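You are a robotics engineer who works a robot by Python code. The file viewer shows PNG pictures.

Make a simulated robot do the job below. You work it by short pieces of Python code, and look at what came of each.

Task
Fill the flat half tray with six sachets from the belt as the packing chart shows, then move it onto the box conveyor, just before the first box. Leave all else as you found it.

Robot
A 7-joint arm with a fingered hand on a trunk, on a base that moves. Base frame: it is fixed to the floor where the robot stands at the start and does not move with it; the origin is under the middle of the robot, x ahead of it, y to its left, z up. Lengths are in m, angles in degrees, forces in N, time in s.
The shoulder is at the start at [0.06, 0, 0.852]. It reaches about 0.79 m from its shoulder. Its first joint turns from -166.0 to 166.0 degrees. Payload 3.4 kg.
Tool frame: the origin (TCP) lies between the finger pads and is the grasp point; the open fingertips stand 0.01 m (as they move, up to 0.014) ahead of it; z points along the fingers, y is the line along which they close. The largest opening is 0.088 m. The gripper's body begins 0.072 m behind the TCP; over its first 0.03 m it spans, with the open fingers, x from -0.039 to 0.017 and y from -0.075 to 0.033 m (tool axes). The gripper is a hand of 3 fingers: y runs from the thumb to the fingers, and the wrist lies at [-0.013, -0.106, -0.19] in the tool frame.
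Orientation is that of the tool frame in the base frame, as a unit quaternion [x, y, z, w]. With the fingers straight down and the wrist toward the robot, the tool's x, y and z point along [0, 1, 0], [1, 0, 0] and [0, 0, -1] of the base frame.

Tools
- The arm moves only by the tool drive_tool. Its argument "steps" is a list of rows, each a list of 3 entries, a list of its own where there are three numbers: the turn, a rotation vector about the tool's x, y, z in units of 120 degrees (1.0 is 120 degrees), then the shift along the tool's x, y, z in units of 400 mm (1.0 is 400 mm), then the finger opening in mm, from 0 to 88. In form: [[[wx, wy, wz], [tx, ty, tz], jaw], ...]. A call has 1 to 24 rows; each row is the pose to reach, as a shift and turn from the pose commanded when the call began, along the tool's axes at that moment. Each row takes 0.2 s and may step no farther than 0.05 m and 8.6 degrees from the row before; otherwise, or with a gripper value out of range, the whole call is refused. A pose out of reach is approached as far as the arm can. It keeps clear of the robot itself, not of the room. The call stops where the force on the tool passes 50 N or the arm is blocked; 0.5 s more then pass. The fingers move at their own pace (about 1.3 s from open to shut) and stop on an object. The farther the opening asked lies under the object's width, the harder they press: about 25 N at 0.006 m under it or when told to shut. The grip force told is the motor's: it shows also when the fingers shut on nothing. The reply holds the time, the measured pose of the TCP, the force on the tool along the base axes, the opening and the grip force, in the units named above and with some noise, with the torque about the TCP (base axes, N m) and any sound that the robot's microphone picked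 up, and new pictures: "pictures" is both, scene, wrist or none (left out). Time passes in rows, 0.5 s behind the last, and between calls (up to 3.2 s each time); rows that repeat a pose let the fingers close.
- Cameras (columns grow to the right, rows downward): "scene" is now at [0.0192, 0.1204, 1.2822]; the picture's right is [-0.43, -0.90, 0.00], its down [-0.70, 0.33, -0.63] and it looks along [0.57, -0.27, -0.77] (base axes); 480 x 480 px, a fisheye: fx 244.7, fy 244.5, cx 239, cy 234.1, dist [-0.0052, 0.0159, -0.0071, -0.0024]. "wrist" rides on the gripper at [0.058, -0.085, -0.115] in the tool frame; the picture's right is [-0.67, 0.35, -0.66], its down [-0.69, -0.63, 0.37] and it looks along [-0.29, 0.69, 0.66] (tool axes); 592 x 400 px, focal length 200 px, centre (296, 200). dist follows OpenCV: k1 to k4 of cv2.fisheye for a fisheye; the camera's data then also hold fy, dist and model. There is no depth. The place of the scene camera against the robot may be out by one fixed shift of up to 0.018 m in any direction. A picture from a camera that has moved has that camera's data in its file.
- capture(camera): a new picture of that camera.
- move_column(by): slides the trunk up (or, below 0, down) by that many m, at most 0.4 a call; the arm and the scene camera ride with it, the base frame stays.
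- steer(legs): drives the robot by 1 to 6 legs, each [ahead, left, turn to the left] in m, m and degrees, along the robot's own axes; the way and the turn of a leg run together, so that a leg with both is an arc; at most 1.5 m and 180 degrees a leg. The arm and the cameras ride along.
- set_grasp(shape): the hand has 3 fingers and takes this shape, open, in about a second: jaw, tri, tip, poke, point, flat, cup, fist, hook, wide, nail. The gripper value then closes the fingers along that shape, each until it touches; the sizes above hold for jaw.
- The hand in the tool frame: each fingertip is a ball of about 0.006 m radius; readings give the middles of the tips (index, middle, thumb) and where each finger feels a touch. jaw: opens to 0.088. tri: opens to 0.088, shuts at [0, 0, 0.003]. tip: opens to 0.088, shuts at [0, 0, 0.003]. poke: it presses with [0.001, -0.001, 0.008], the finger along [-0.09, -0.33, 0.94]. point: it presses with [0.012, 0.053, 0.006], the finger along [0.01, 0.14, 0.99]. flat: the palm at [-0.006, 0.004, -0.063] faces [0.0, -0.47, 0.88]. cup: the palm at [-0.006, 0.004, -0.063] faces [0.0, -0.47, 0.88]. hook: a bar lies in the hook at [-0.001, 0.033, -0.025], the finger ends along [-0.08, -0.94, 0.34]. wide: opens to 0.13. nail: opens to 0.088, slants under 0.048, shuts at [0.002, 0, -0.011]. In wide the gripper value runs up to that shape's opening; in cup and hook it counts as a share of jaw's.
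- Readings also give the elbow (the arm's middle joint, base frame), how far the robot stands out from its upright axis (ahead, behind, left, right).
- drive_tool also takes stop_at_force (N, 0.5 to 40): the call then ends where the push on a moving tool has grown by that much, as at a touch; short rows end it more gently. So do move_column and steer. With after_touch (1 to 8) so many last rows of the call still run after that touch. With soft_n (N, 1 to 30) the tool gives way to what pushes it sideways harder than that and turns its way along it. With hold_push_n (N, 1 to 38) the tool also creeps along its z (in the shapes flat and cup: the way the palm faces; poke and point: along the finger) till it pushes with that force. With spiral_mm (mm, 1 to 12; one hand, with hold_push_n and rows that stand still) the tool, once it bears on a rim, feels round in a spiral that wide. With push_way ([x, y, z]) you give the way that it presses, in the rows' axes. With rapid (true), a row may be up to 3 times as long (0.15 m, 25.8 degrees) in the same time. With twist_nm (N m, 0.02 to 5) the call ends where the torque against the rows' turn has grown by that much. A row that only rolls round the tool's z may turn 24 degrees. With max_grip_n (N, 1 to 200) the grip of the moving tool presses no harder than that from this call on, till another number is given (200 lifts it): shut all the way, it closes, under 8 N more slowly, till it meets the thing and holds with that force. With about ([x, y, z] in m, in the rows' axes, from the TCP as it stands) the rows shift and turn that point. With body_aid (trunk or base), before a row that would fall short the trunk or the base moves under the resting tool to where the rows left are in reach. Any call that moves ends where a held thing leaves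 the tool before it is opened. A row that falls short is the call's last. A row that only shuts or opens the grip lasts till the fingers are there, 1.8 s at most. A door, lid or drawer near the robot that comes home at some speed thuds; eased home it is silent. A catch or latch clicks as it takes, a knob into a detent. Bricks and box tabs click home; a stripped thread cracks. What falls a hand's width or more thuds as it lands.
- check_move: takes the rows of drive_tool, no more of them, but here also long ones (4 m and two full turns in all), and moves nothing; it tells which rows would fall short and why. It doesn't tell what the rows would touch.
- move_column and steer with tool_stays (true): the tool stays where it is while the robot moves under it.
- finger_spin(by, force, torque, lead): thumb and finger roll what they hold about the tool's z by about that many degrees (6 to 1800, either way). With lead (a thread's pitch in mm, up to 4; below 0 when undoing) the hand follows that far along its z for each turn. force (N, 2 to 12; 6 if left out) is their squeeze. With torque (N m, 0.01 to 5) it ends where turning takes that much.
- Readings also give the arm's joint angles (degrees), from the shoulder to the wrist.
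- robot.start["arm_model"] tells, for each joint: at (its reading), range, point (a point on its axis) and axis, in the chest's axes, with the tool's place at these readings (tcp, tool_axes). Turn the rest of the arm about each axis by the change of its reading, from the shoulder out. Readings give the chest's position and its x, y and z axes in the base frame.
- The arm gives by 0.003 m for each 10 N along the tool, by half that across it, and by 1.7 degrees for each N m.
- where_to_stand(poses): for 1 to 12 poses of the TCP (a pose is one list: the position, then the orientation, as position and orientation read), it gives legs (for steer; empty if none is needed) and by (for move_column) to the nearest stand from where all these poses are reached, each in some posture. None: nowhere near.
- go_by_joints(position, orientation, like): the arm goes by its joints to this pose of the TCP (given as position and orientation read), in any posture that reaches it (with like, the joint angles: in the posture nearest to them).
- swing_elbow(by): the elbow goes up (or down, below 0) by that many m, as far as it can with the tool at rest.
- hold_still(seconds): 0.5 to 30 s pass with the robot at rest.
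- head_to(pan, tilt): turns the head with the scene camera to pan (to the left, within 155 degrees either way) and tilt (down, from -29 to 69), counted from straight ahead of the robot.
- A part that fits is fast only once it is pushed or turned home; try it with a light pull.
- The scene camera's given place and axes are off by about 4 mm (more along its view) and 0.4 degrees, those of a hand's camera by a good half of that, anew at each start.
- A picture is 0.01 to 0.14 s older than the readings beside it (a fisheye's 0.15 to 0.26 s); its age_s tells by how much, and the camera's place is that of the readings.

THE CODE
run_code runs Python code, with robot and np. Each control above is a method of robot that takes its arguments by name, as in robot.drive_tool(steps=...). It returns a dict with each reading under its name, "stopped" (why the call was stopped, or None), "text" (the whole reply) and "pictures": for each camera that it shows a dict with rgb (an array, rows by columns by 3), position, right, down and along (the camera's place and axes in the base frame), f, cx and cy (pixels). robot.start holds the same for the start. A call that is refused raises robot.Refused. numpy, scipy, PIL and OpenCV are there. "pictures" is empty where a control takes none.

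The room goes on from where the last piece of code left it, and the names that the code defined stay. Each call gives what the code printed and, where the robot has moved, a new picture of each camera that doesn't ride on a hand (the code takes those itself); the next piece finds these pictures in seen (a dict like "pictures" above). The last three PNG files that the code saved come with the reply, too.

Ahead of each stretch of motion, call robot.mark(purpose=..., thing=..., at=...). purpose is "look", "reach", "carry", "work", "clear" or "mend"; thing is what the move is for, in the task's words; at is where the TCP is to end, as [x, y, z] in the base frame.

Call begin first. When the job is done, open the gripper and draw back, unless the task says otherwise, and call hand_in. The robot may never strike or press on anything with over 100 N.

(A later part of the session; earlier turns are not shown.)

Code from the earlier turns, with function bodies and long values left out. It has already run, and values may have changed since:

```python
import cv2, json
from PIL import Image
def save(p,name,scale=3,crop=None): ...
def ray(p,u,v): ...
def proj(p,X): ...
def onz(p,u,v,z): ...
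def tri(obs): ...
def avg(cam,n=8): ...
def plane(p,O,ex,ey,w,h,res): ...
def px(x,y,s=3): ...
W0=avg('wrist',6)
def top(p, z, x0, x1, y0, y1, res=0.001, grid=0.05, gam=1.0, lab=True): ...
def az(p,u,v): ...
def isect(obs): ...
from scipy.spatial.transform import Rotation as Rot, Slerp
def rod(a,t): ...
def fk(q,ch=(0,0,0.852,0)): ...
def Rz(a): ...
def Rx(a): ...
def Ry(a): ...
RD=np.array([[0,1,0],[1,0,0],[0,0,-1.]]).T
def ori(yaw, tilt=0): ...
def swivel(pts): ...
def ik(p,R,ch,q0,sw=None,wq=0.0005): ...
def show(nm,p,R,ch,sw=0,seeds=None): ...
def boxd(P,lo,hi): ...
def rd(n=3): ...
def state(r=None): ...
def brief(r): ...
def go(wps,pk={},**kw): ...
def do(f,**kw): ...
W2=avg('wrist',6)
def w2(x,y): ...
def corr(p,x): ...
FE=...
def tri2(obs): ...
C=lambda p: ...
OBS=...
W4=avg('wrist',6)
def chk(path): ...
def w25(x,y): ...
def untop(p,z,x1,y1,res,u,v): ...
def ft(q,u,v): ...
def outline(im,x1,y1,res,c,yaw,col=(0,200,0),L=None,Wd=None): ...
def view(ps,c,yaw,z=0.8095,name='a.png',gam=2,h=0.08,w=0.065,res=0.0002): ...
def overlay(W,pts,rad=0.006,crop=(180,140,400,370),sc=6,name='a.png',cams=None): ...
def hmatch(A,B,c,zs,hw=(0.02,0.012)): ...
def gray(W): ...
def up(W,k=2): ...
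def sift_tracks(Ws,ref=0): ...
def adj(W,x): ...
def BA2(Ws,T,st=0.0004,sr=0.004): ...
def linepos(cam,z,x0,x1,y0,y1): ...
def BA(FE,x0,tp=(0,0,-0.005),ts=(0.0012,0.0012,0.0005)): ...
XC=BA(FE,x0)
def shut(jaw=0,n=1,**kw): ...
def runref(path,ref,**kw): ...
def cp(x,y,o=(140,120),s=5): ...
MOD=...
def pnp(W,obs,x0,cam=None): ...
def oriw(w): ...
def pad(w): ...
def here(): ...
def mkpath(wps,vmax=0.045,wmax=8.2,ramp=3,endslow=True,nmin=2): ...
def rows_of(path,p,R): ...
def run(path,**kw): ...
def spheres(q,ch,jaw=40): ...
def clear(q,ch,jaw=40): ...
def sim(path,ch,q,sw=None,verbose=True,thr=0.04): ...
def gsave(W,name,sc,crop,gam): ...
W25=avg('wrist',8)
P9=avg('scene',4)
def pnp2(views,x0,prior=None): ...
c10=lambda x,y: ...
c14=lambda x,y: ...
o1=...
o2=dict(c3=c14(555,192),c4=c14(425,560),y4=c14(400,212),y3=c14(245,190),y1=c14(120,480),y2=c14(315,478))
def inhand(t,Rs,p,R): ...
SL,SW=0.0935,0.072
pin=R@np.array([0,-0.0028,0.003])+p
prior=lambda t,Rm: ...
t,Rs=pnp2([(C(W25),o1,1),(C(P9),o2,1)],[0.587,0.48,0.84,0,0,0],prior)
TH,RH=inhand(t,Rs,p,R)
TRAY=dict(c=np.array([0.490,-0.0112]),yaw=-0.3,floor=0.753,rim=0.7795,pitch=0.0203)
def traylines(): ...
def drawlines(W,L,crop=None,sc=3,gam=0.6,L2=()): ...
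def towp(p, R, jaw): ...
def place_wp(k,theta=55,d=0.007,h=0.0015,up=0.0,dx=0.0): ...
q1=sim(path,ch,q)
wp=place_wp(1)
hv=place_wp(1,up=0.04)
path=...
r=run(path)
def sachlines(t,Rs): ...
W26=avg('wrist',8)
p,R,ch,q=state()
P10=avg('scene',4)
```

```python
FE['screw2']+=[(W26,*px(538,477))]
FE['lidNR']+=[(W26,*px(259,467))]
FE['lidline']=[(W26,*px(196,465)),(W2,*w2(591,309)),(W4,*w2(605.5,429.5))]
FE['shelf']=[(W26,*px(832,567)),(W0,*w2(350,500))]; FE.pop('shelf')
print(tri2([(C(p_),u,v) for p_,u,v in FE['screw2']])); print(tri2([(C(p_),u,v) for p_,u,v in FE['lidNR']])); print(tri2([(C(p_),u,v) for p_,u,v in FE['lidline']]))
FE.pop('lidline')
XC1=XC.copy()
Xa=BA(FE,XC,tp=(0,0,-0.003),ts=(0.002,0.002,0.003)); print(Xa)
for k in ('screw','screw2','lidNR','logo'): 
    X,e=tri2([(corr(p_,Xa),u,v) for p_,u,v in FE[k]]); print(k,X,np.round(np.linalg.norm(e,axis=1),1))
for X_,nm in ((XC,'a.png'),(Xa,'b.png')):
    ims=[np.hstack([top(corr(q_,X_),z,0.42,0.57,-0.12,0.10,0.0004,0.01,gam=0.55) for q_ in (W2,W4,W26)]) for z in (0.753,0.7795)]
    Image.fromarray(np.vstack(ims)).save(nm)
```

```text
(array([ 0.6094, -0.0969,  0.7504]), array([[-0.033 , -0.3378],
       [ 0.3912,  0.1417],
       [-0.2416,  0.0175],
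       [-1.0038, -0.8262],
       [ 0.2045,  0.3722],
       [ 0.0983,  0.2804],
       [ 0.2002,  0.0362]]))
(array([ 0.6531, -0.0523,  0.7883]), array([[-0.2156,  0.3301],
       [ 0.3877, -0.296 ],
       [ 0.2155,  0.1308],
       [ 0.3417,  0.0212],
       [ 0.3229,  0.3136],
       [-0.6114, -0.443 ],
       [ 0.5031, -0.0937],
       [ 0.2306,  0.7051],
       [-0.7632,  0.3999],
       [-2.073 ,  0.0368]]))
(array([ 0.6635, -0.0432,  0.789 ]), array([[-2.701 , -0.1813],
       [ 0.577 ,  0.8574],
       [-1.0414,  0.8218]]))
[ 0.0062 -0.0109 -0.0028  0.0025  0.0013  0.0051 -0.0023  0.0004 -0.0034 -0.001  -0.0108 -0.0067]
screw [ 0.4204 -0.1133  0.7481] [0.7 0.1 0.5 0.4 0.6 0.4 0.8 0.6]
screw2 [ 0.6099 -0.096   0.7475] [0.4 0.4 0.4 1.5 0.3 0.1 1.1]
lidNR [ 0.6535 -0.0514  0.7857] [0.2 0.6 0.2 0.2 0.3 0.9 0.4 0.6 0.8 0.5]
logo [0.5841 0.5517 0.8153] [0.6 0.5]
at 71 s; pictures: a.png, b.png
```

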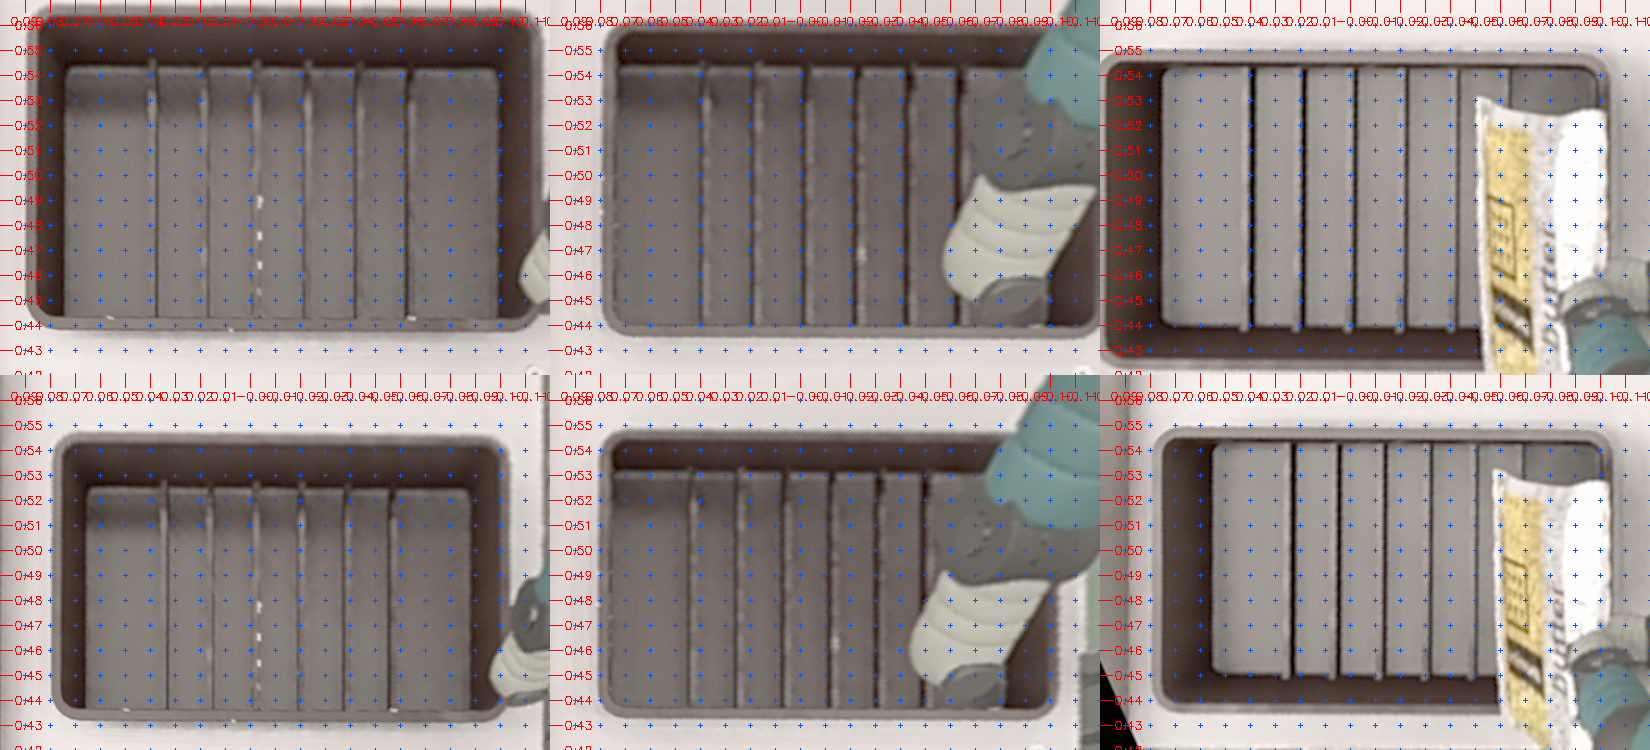

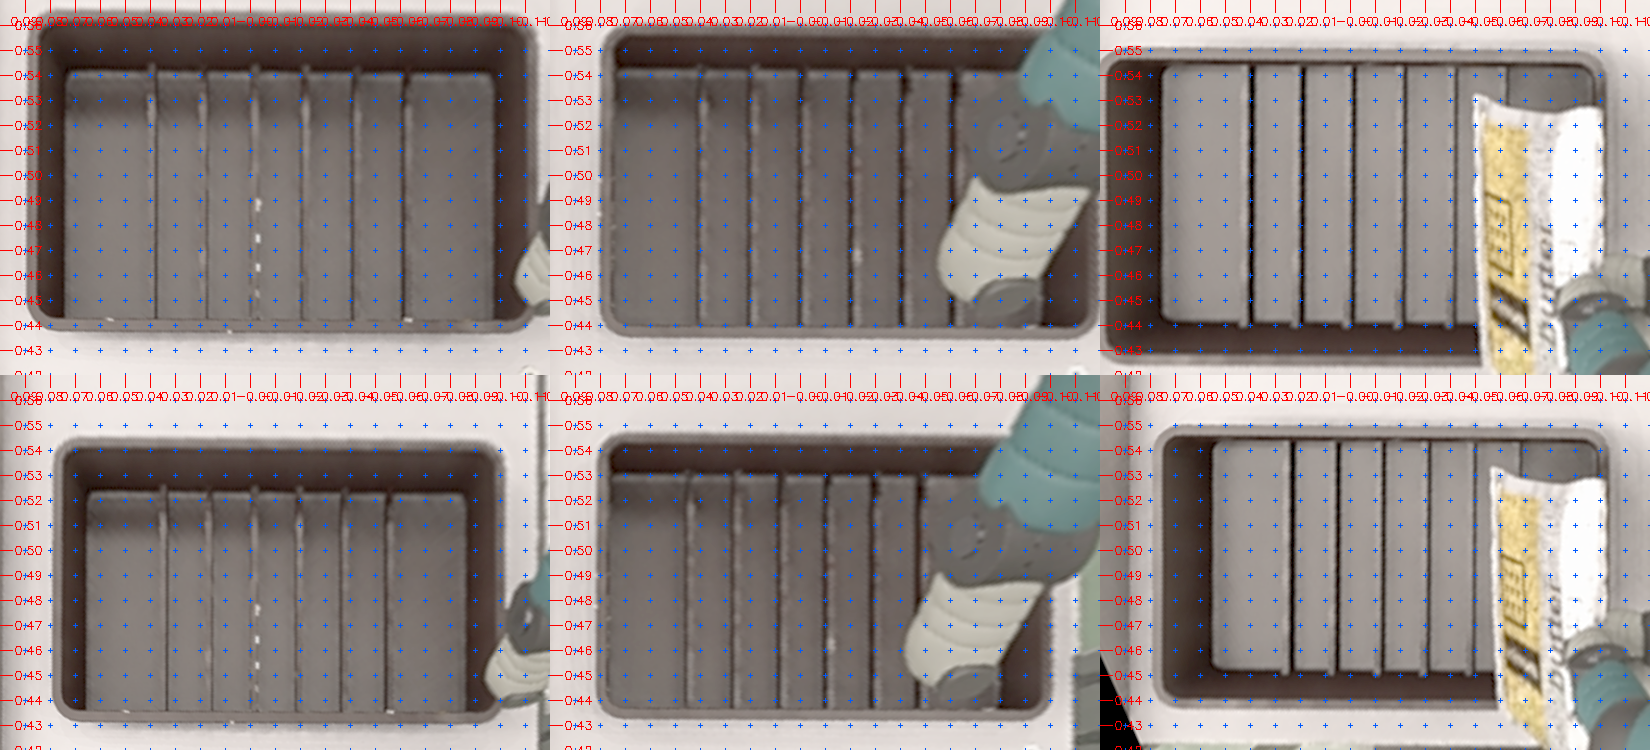

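```python
TRAY.update(c=np.array([0.492,-0.0115]),yaw=-0.5,pitch=0.0204)
d10=lambda x,y: cp(x,y,(200,190),10); d20=lambda x,y: cp(x,y,(382,288),20)
o1=dict(c3=d10(428,143),c4=d10(1298,825),c2=d10(90,448),c1=d10(815,935),l2=d10(455,568),l3=d10(660,700),l1=d10(380,622),l4=d10(578,745),y4=d10(318,375),y2=d10(1000,870),b1=d10(745,700),b2=d10(868,790))
o2=dict(c3=d20(658,138),c4=d20(682,815),c2=d20(178,258),c1=d20(158,908),b1=d20(445,578),b2=d20(447,655),b3=d20(222,722))
p,R,ch,q=state(); pin=R@np.array([0,-0.0028,0.003])+p
prior=lambda t,Rm:((Rm.T@(pin-t))[1:]-[-0.0345,0])/[0.0015,0.001]
x0=np.r_[R@TH+p,Rot.from_matrix(R@RH).as_rotvec()]
t,Rs=pnp2([(C(W26),o1,1),(C(P10),o2,1)],x0,prior); TH,RH=inhand(t,Rs,p,R)
print(t,Rot.from_matrix(Rs).as_euler('xyz',degrees=True),'foot',np.array([Rs@[a*SL/2,SW/2,0]+t for a in(-1,1)]))
Image.fromarray(drawlines(W26,traylines(),(130,130,400,370),5,0.8,sachlines(R@TH+p,R@RH))).save('a.png')
Image.fromarray(drawlines(P10,traylines(),(320,230,450,360),8,0.8,sachlines(R@TH+p,R@RH))).save('b.png')
print(np.round(place_wp(1),4),np.round(here(),4))
```

```text
res [-0.3 -0.   1.3 -0.3  0.  -0.4  0.6 -0.1  0.5  0.1 -0.6  0.3 -0.8 -0.2 -2.6 -0.2  0.3  0.1  1.4  0.2  0.4  1.2 -0.9 -0.2 -0.1  0.9 -0.6  0.4  0.5  0.6  0.4
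 -0.3  0.1 -0.4  0.   0.3  0.   0.1 -0.7  0.3]
centre in tool [-0.0039 -0.0032  0.0385] rot vs nominal (sachet xyz) [ 1.4 -4.   2.3] pinch in sachet [ 0.0024 -0.0356  0.0003]
[ 0.4859 -0.086   0.8244] [-51.7458  -3.0072   0.9648] foot [[ 0.4403 -0.0644  0.7937]
 [ 0.5337 -0.0629  0.7986]]
[  0.4932  -0.1143   0.8143 -90.5654 -33.4646   0.      -4.6048] [  0.4869  -0.1118   0.8533 -85.9745 -36.8079   0.      -6.8476]
at 71 s; pictures: a.png, b.png
```

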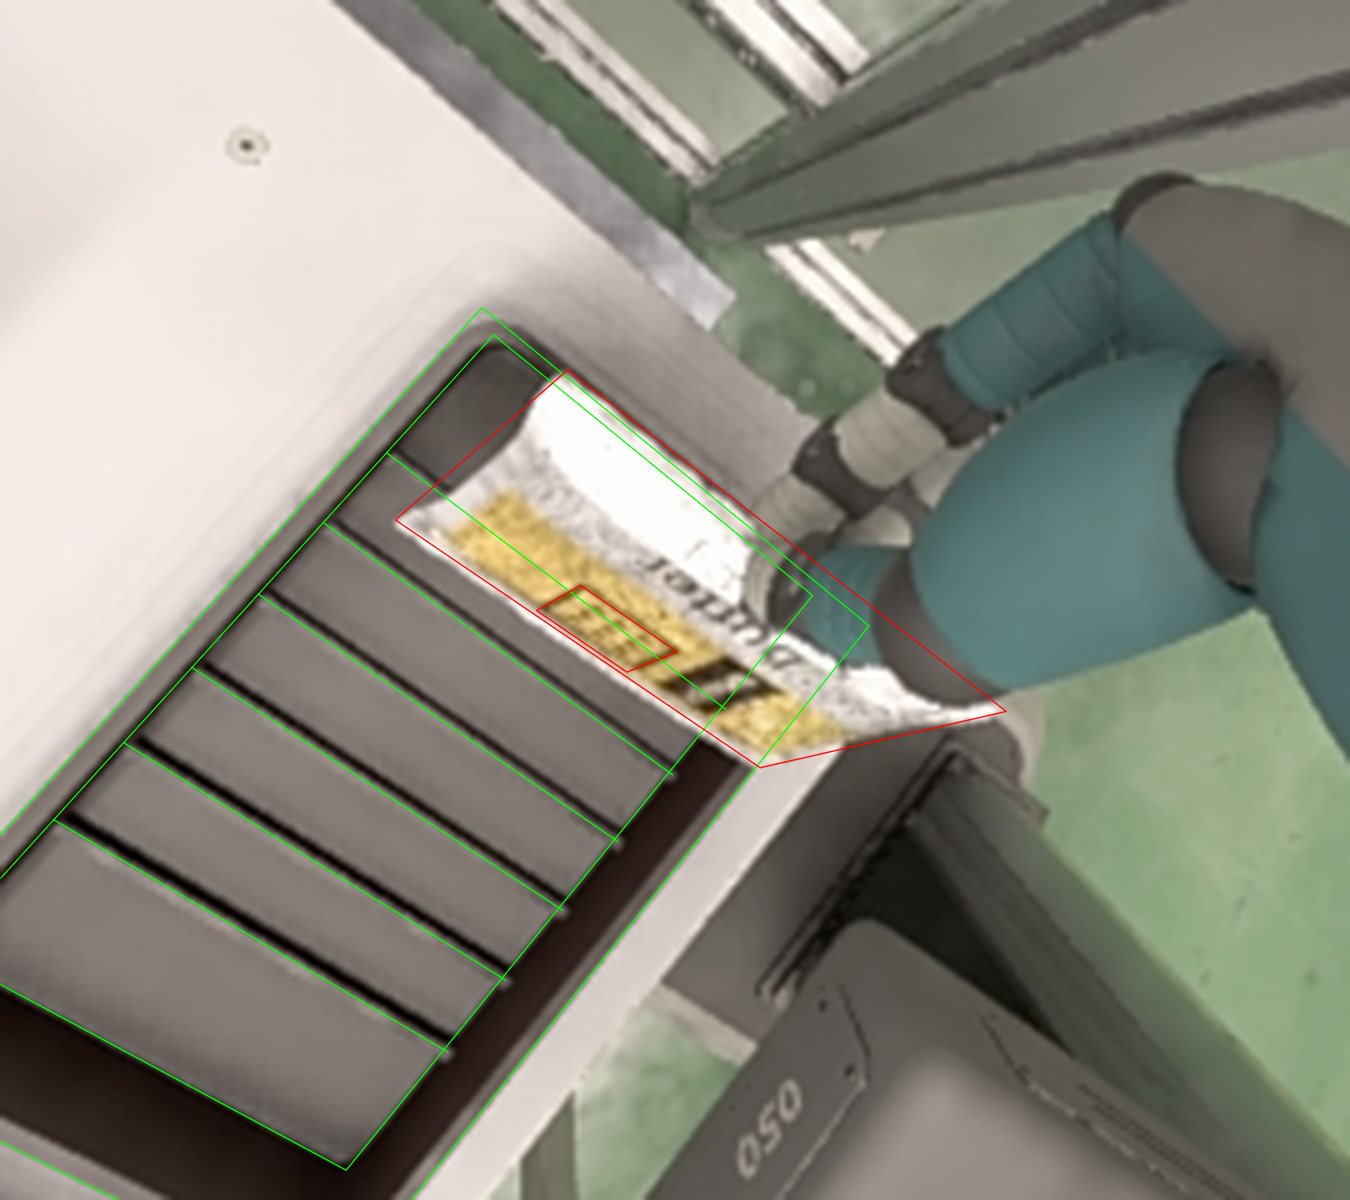

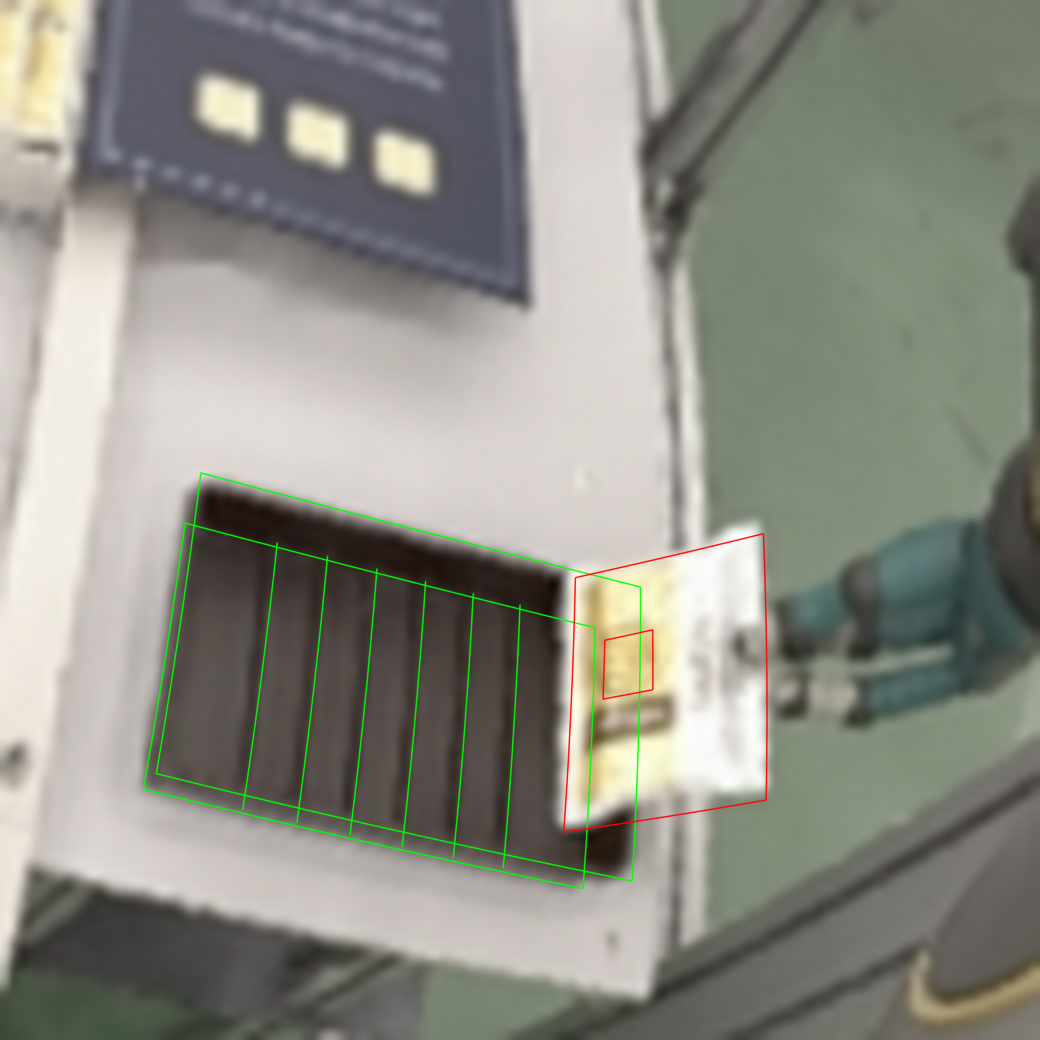

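```python
wp=place_wp(1,dx=-0.001)
path=mkpath([here(),place_wp(1,up=0.029,dx=-0.001),wp],vmax=0.012,wmax=3,ramp=2)
r=run(path); print(r['fingertips'])
W27=avg('wrist',4); p,R,ch,q=state()
Image.fromarray(drawlines(W27,traylines(),(130,130,400,370),5,0.8,sachlines(R@TH+p,R@RH))).save('a.png')
P11=avg('scene',4); Image.fromarray(drawlines(P11,traylines(),(320,250,450,360),8,0.8,sachlines(R@TH+p,R@RH))).save('b.png')
```

```text
t 72.5 pos [0.4935, -0.1154, 0.8152] q [0.957, -0.043, 0.011, -0.286] F [-0.1, 0.4, 0.3] w 0.0002 gf 7.8 stopped None
   joints [82.9, 9.1, 47.4, 117.5, -12.2, 55.2, 66.0] elbow [0.2496, 0.0174, 1.1758] chest [0.1516, 0.0793, 0.9215] base [0.1509, 0.0818, -0.3]
   >> touch: [[0.0041, -0.0026, 0.0043], [-0.0102, -0.0008, 0.0044], [0.0002, -0.0041, 0.0033]]
   >> joints allow a turn about the tool's z of: [100.0, -220.0]
[[0.0034, 0.0007, 0.003], [-0.0092, 0.0036, 0.0035], [0.0007, -0.0076, 0.0022]]
at 72 s; pictures: scene, a.png, b.png
```

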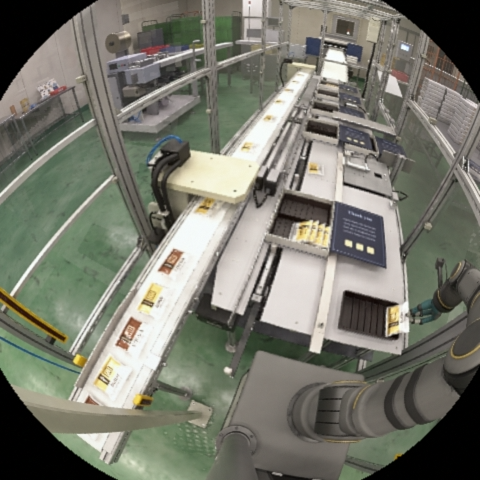

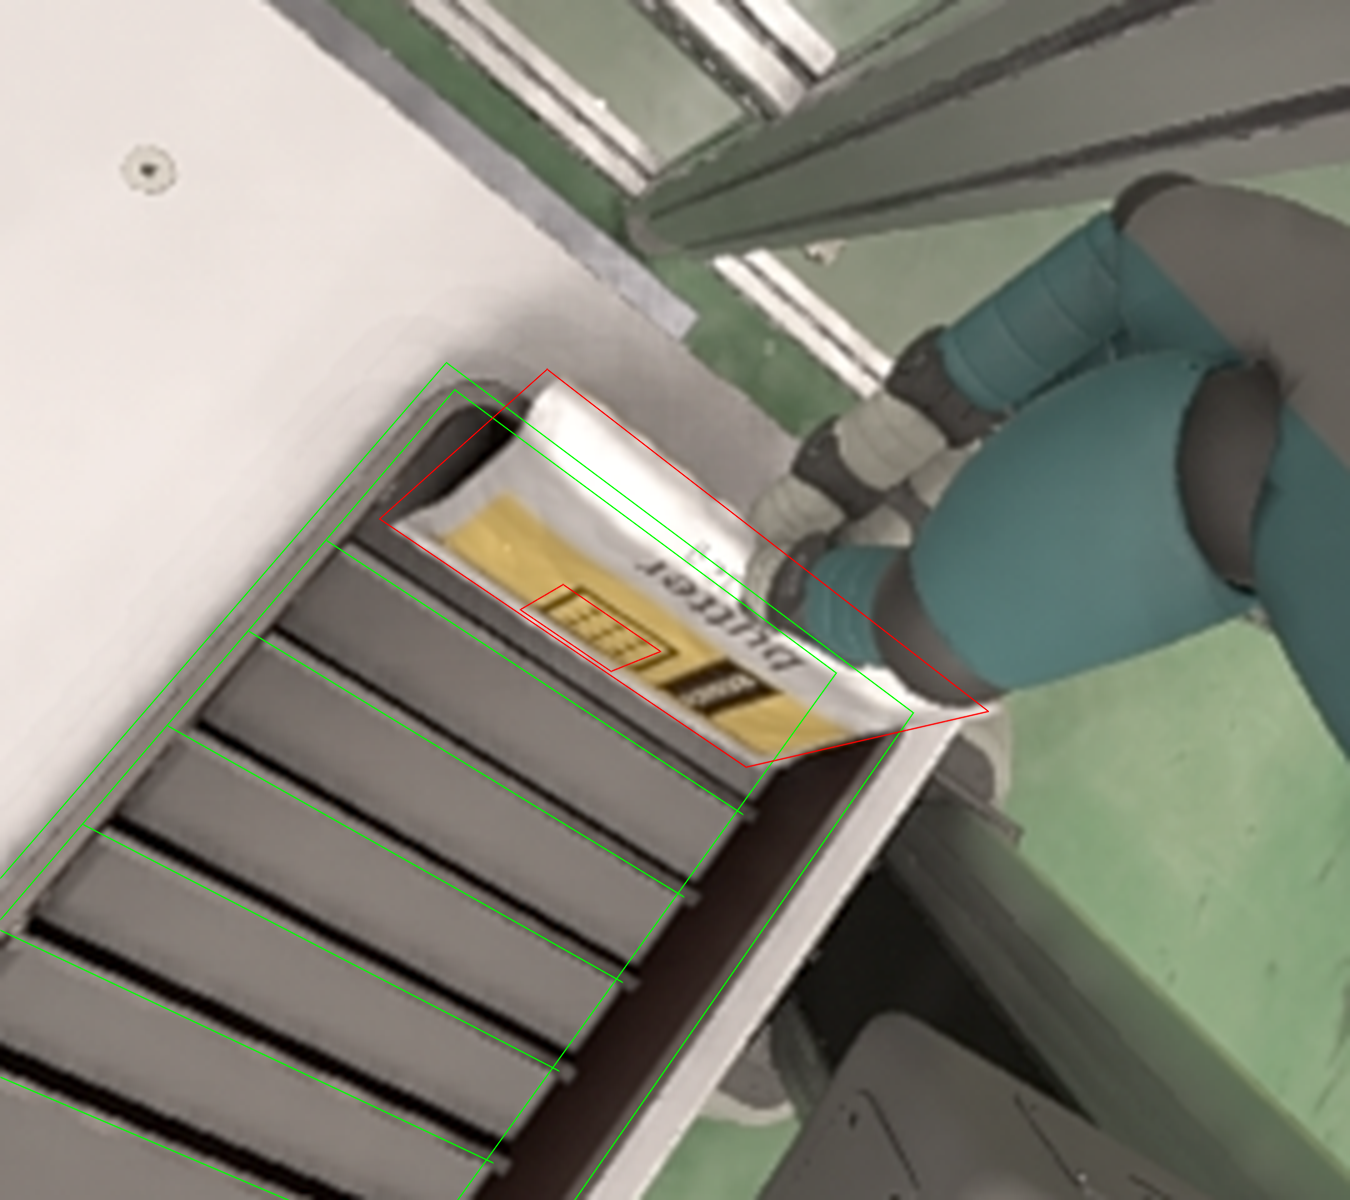

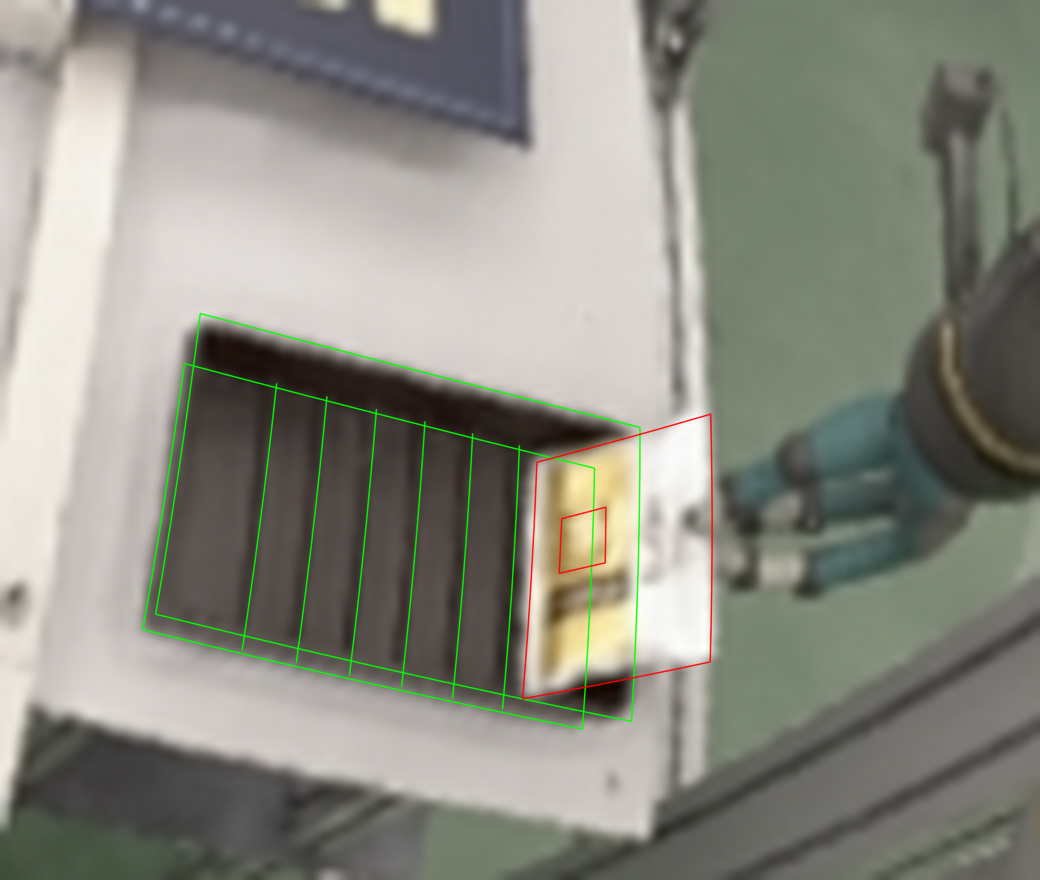

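```python
def release(jaw=16,back=(0.0,0.003,0.010,0.022,0.036,0.045)):
    h=here(); p,R,ch,q=state(); h=towp(p,R,jaw)
    path=[[*(p-R[:,2]*b+np.array([0,0,max(0,b-0.01)*0.4])),h[3],h[4],jaw,h[6]] for b in back]
    robot.mark(purpose='clear',thing='sachet in the tray',at=[float(a) for a in path[-1][:3]])
    return run(path)
r=release()
W28=avg('wrist',6); Image.fromarray(drawlines(W28,traylines(),(130,130,400,370),5,0.8)).save('a.png')
P12=avg('scene',6); Image.fromarray(drawlines(P12,traylines(),(320,250,450,360),8,0.8)).save('b.png')
Image.fromarray(top(C(P12),0.816,-0.08,0.76,0.42,0.66,0.0006,0.02,gam=3)).save('c.png')
```

```text
t 75.8 pos [0.4906, -0.138, 0.8643] q [0.957, -0.045, 0.012, -0.287] F [-0.8, 0.5, 0.3] w 0.0162 gf 0.1 stopped None
   joints [84.5, 6.8, 45.8, 109.4, -8.9, 64.3, 59.9] elbow [0.2433, 0.0281, 1.1758] chest [0.1516, 0.0793, 0.9215] base [0.1509, 0.0818, -0.3]
   >> joints allow a turn about the tool's z of: [80.0, -190.0]
at 76 s; pictures: scene, a.png, b.png, c.png
```

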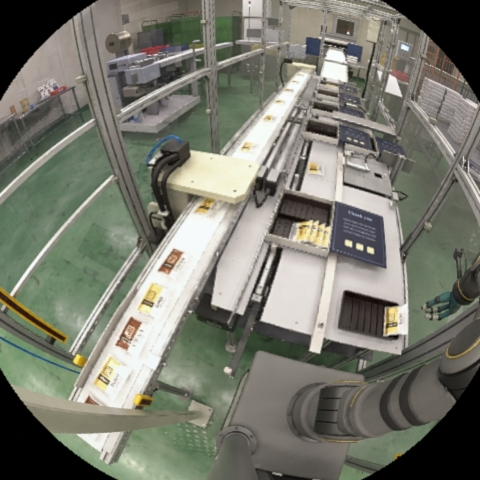

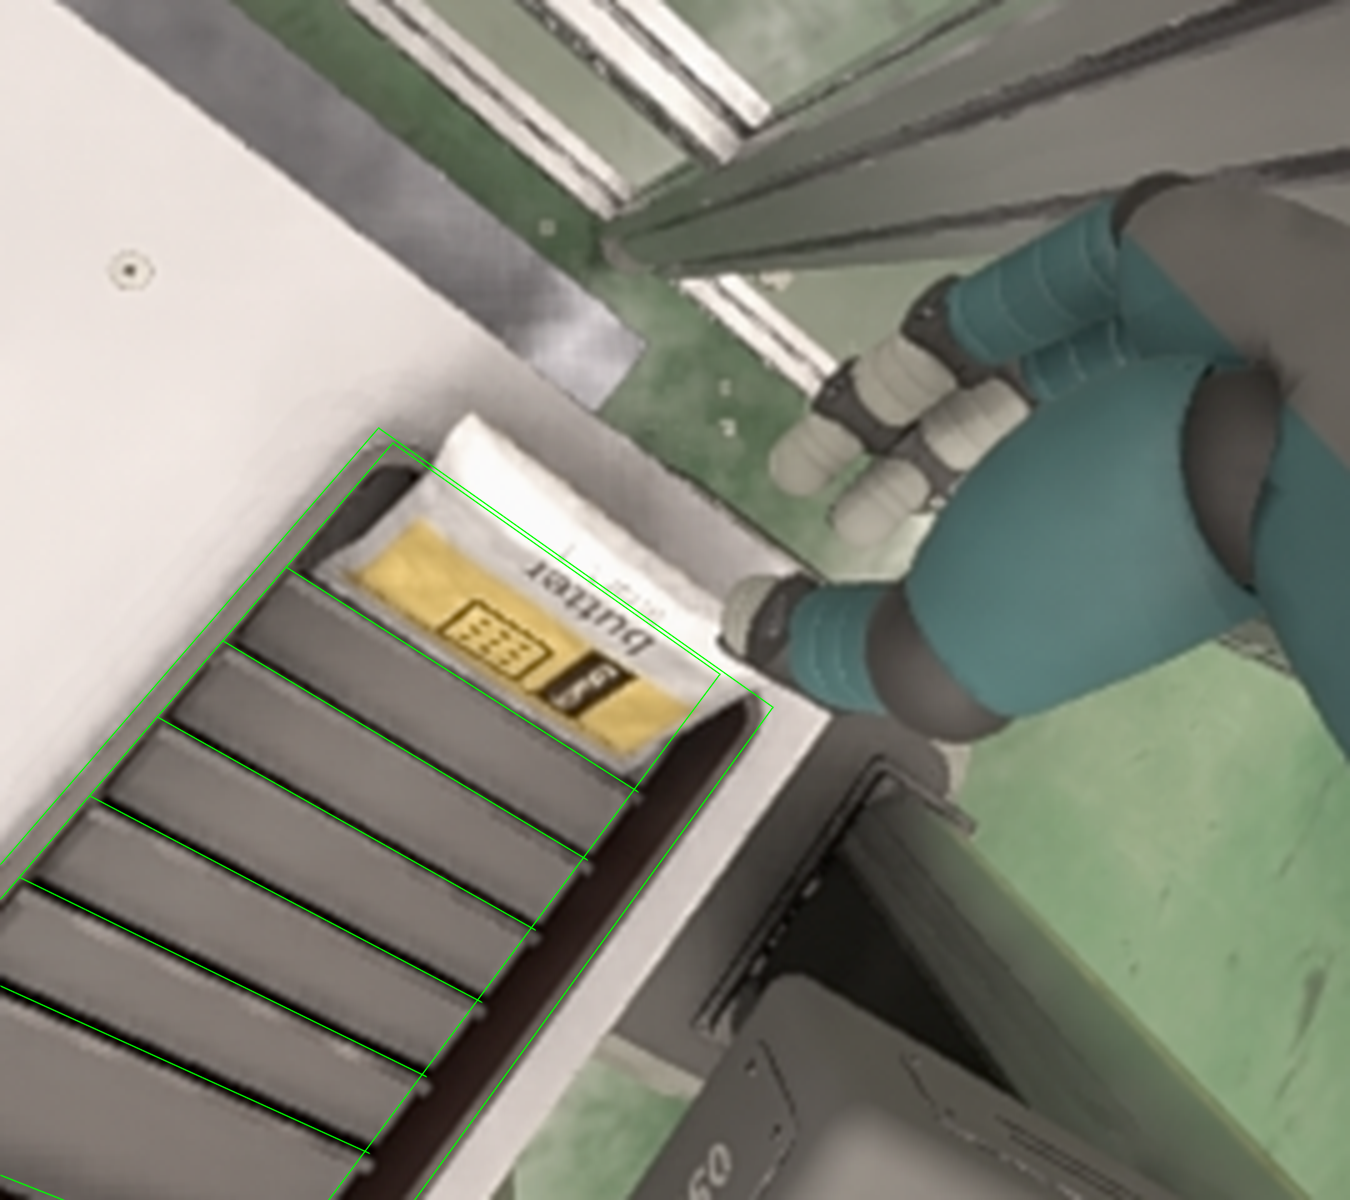

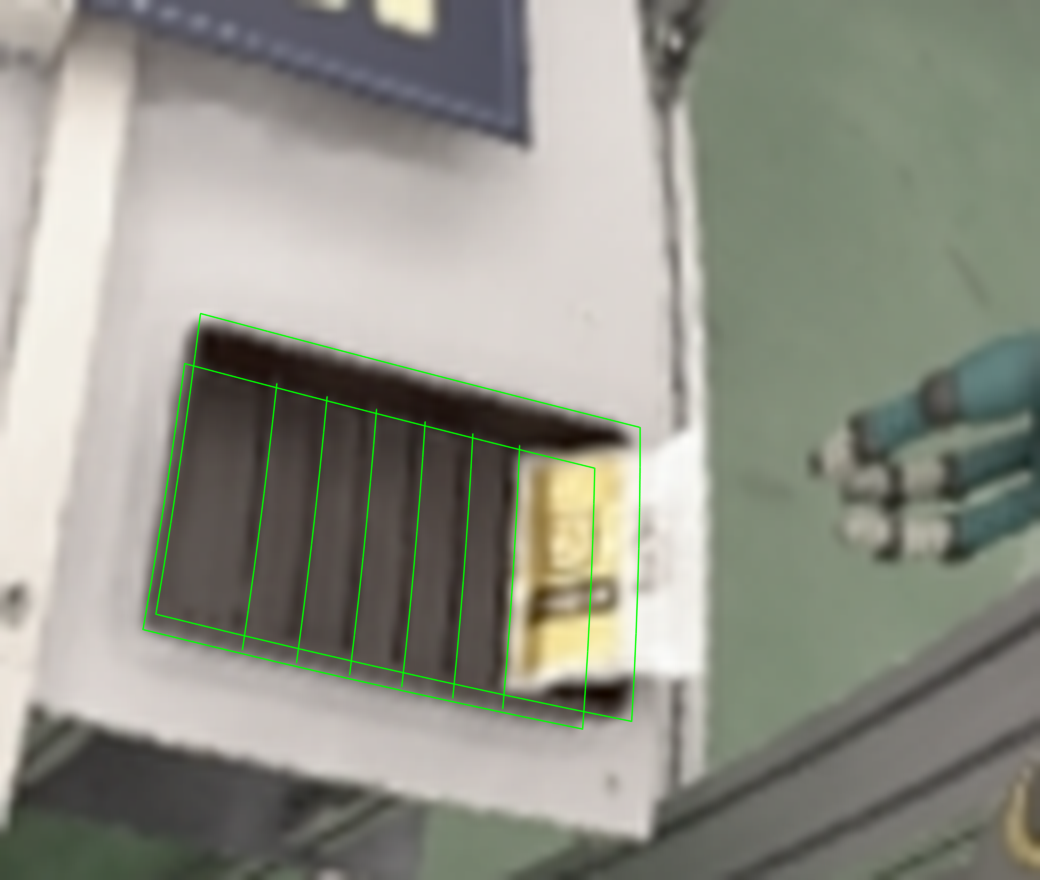

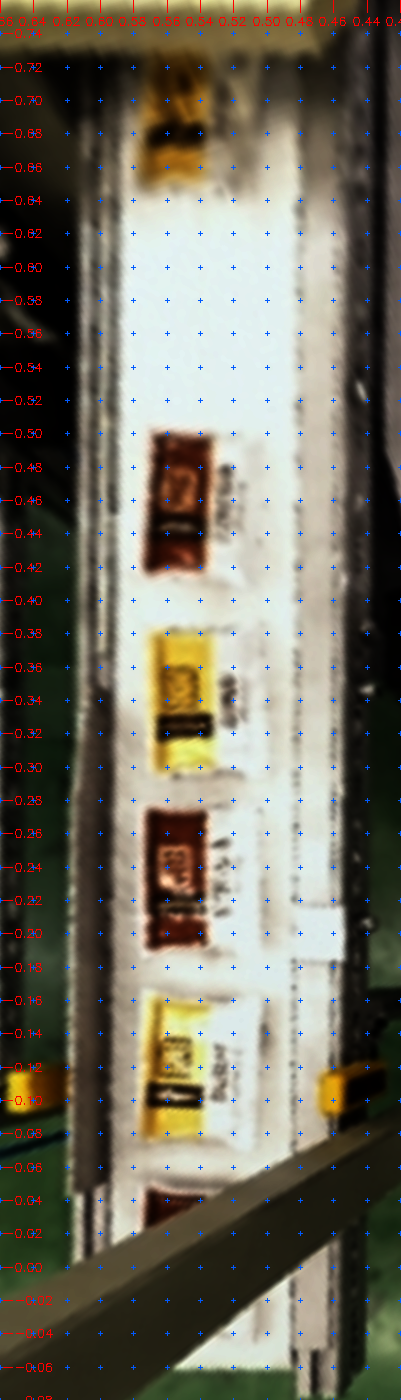

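```python
OBS['guide']=([0.045,0.592,0.79],[0.35,0.6,0.84]); OBS['rail_far']=([-0.08,0.593,0.7],[2,0.617,0.815]); OBS['tray']=([0.434,-0.125,0.7],[0.55,0.08,0.806])
def selfclear(q,ch):
    S=spheres(q,ch); Cc=np.array([a[0] for a in S]); r=np.array([a[1] for a in S]); m=np.array(ch[:2])+[-0.05,0.15]
    dm=np.linalg.norm(Cc[:,:2]-m,axis=1)-r-0.028; dh=np.linalg.norm(Cc-np.r_[m,ch[2]+0.47],axis=1)-r-0.13
    dp=boxd(Cc,np.array(ch[:3])+[-0.14,-0.19,-0.5],np.array(ch[:3])+[0.17,0.19,-0.15])-r
    return {'mast':(dm.min(),S[dm.argmin()][2]),'head':(dh.min(),S[dh.argmin()][2]),'trunk':(dp.min(),S[dp.argmin()][2])}
_clear=clear
def clear(q,ch,jaw=40):
    o=_clear(q,ch,jaw); o.update(selfclear(q,ch)); return o
PJ=60
def push_wp(x,y,z=0.8232,jaw=PJ):
    yaw=np.degrees(np.arctan2(0.0088,jaw/1000+0.013)); return [x,y,z,yaw,-24,jaw,0]
def to_push(start,x,yfar):
    return [start,[0.53,0.10,0.92,-60,-28,45,0],[x*0.5+0.27,0.38,0.91,-20,-25,PJ,0],push_wp(x,yfar-0.02,0.865)]
def to_tp(x,y0):
    a=push_wp(x,y0); return [a,push_wp(x,y0+0.003,0.832),[x,0.49,0.865,-8,-30,50,0],[x,0.425,0.868,-52,-56,40,0],[x,0.403,0.838,-82,-79,34,0],[x,0.41,0.8195,-90,-85,34,0]]
p,R,ch,q=state(); ch2=(0.05,0.08,0.9215,0)
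st=here(); st[0]-=0.10
qq=q
for x,k in ((0.459,2),(0.34,3)):
    print('== sachet',k)
    qq=sim(mkpath(to_push(st,x,0.585)),ch2,qq)
    qq=sim(mkpath([push_wp(x,0.565,0.865),push_wp(x,0.586,0.84),push_wp(x,0.586),push_wp(x,0.513)]),ch2,qq,thr=0.02)
    qq=sim(mkpath(to_tp(x,0.513)),ch2,qq,thr=0.025)
    a=[x,0.445,0.818,-90,-85,0,0]; hv=place_wp(k,up=0.04)
    qq=sim(mkpath([a,[x+0.01,0.43,0.875,-90,-85,0,0],[0.50,0.22,0.90,-90,-75,0,0],[0.50,hv[1]+0.05,0.885,hv[3],-48,0,hv[6]],hv]),ch2,qq,thr=0.025)
    st=list(hv)
```

```text
== sachet 2
 rows 20 bad 0 qend [-21.  41.  52.  85. -79.  45. 105.] qmin [-21.   3.  46.  85. -79.  45.  60.] qmax [ 84.  41.  72. 109.  -8.  64. 106.] maxstep [10.  5.  3.  4.  9.  4.  6.] elbow [0.27 0.17 1.1 ]
  near: {}
 rows 5 bad 0 qend [-14.  35.  49. 101. -87.  35. 117.] qmin [-27.  35.  49.  81. -87.  35. 105.] qmax [-14.  47.  52. 101. -79.  45. 117.] maxstep [ 5.  5.  2. 10.  3.  4.  5.] elbow [0.27 0.15 1.12]
  near: {'belt': (0.001, 'tip'), 'rail_far': (0.01, 'thumb')}
 rows 17 bad 0 qend [ 36.  56.  75. 115. -21.  25. 125.] qmin [-14.  20.  49. 100. -87.  25. 114.] qmax [ 38.  56.  78. 117. -21.  39. 133.] maxstep [6. 7. 4. 2. 6. 2. 5.] elbow [ 0.31 -0.02  1.06]
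  near: {'belt': (0.015, 'tip'), 'table': (0.021, 'pip'), 'sideguide': (0.016, 'pip')}
 rows 16 bad 0 qend [ 82.  43.  77.  94. -46.  79.  98.] qmin [ 29.  43.  74.  91. -46.  25.  96.] qmax [ 83.  56.  91. 115. -17.  83. 130.] maxstep [8. 2. 5. 5. 6. 6. 4.] elbow [ 0.17 -0.1   1.11]
  near: {'belt': (0.007, 'tip')}
== sachet 3
 rows 19 bad 0 qend [-21.  36.  65. 101. -86.  56. 124.] qmin [-21.  17.  65.  94. -86.  49.  96.] qmax [ 82.  43. 104. 115. -46.  79. 124.] maxstep [15.  5.  9.  3.  8.  3.  4.] elbow [0.25 0.17 1.12]
  near: {'guide': (0.03, 'thumb'), 'tray': (0.039, 'tip')}
 rows 5 bad 0 qend [-12.  30.  66. 116. -92.  48. 135.] qmin [-28.  30.  60.  97. -93.  48. 124.] qmax [-12.  42.  66. 116. -86.  56. 135.] maxstep [6. 5. 3. 9. 4. 3. 5.] elbow [0.24 0.14 1.14]
  near: {'belt': (0.001, 'tip'), 'guide': (0.002, 'thumb'), 'rail_far': (0.01, 'thumb')}
 rows 17 bad 0 qend [ 46.  54.  88. 140. -57.  14. 169.] qmin [-12.  16.  66. 115. -92.  14. 132.] qmax [ 51.  54. 109. 141. -57.  49. 172.] maxstep [10.  5.  8.  2.  6.  5.  5.] elbow [ 0.28 -0.05  1.07]
  near: {'belt': (0.015, 'tip'), 'sideguide': (0.02, 'pip')}
 rows 17 bad 0 qend [ 83.  61.  94.  96. -64.  92. 110.] qmin [ 38.  50.  87.  94. -64.  13. 110.] qmax [ 83.  72. 103. 140. -42.  93. 172.] maxstep [ 8.  7.  7.  6.  5. 10.  7.] elbow [ 0.17 -0.14  1.05]
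  near: {'belt': (0.007, 'tip')}
at 76 s; pictures: none, as the robot has not moved
```

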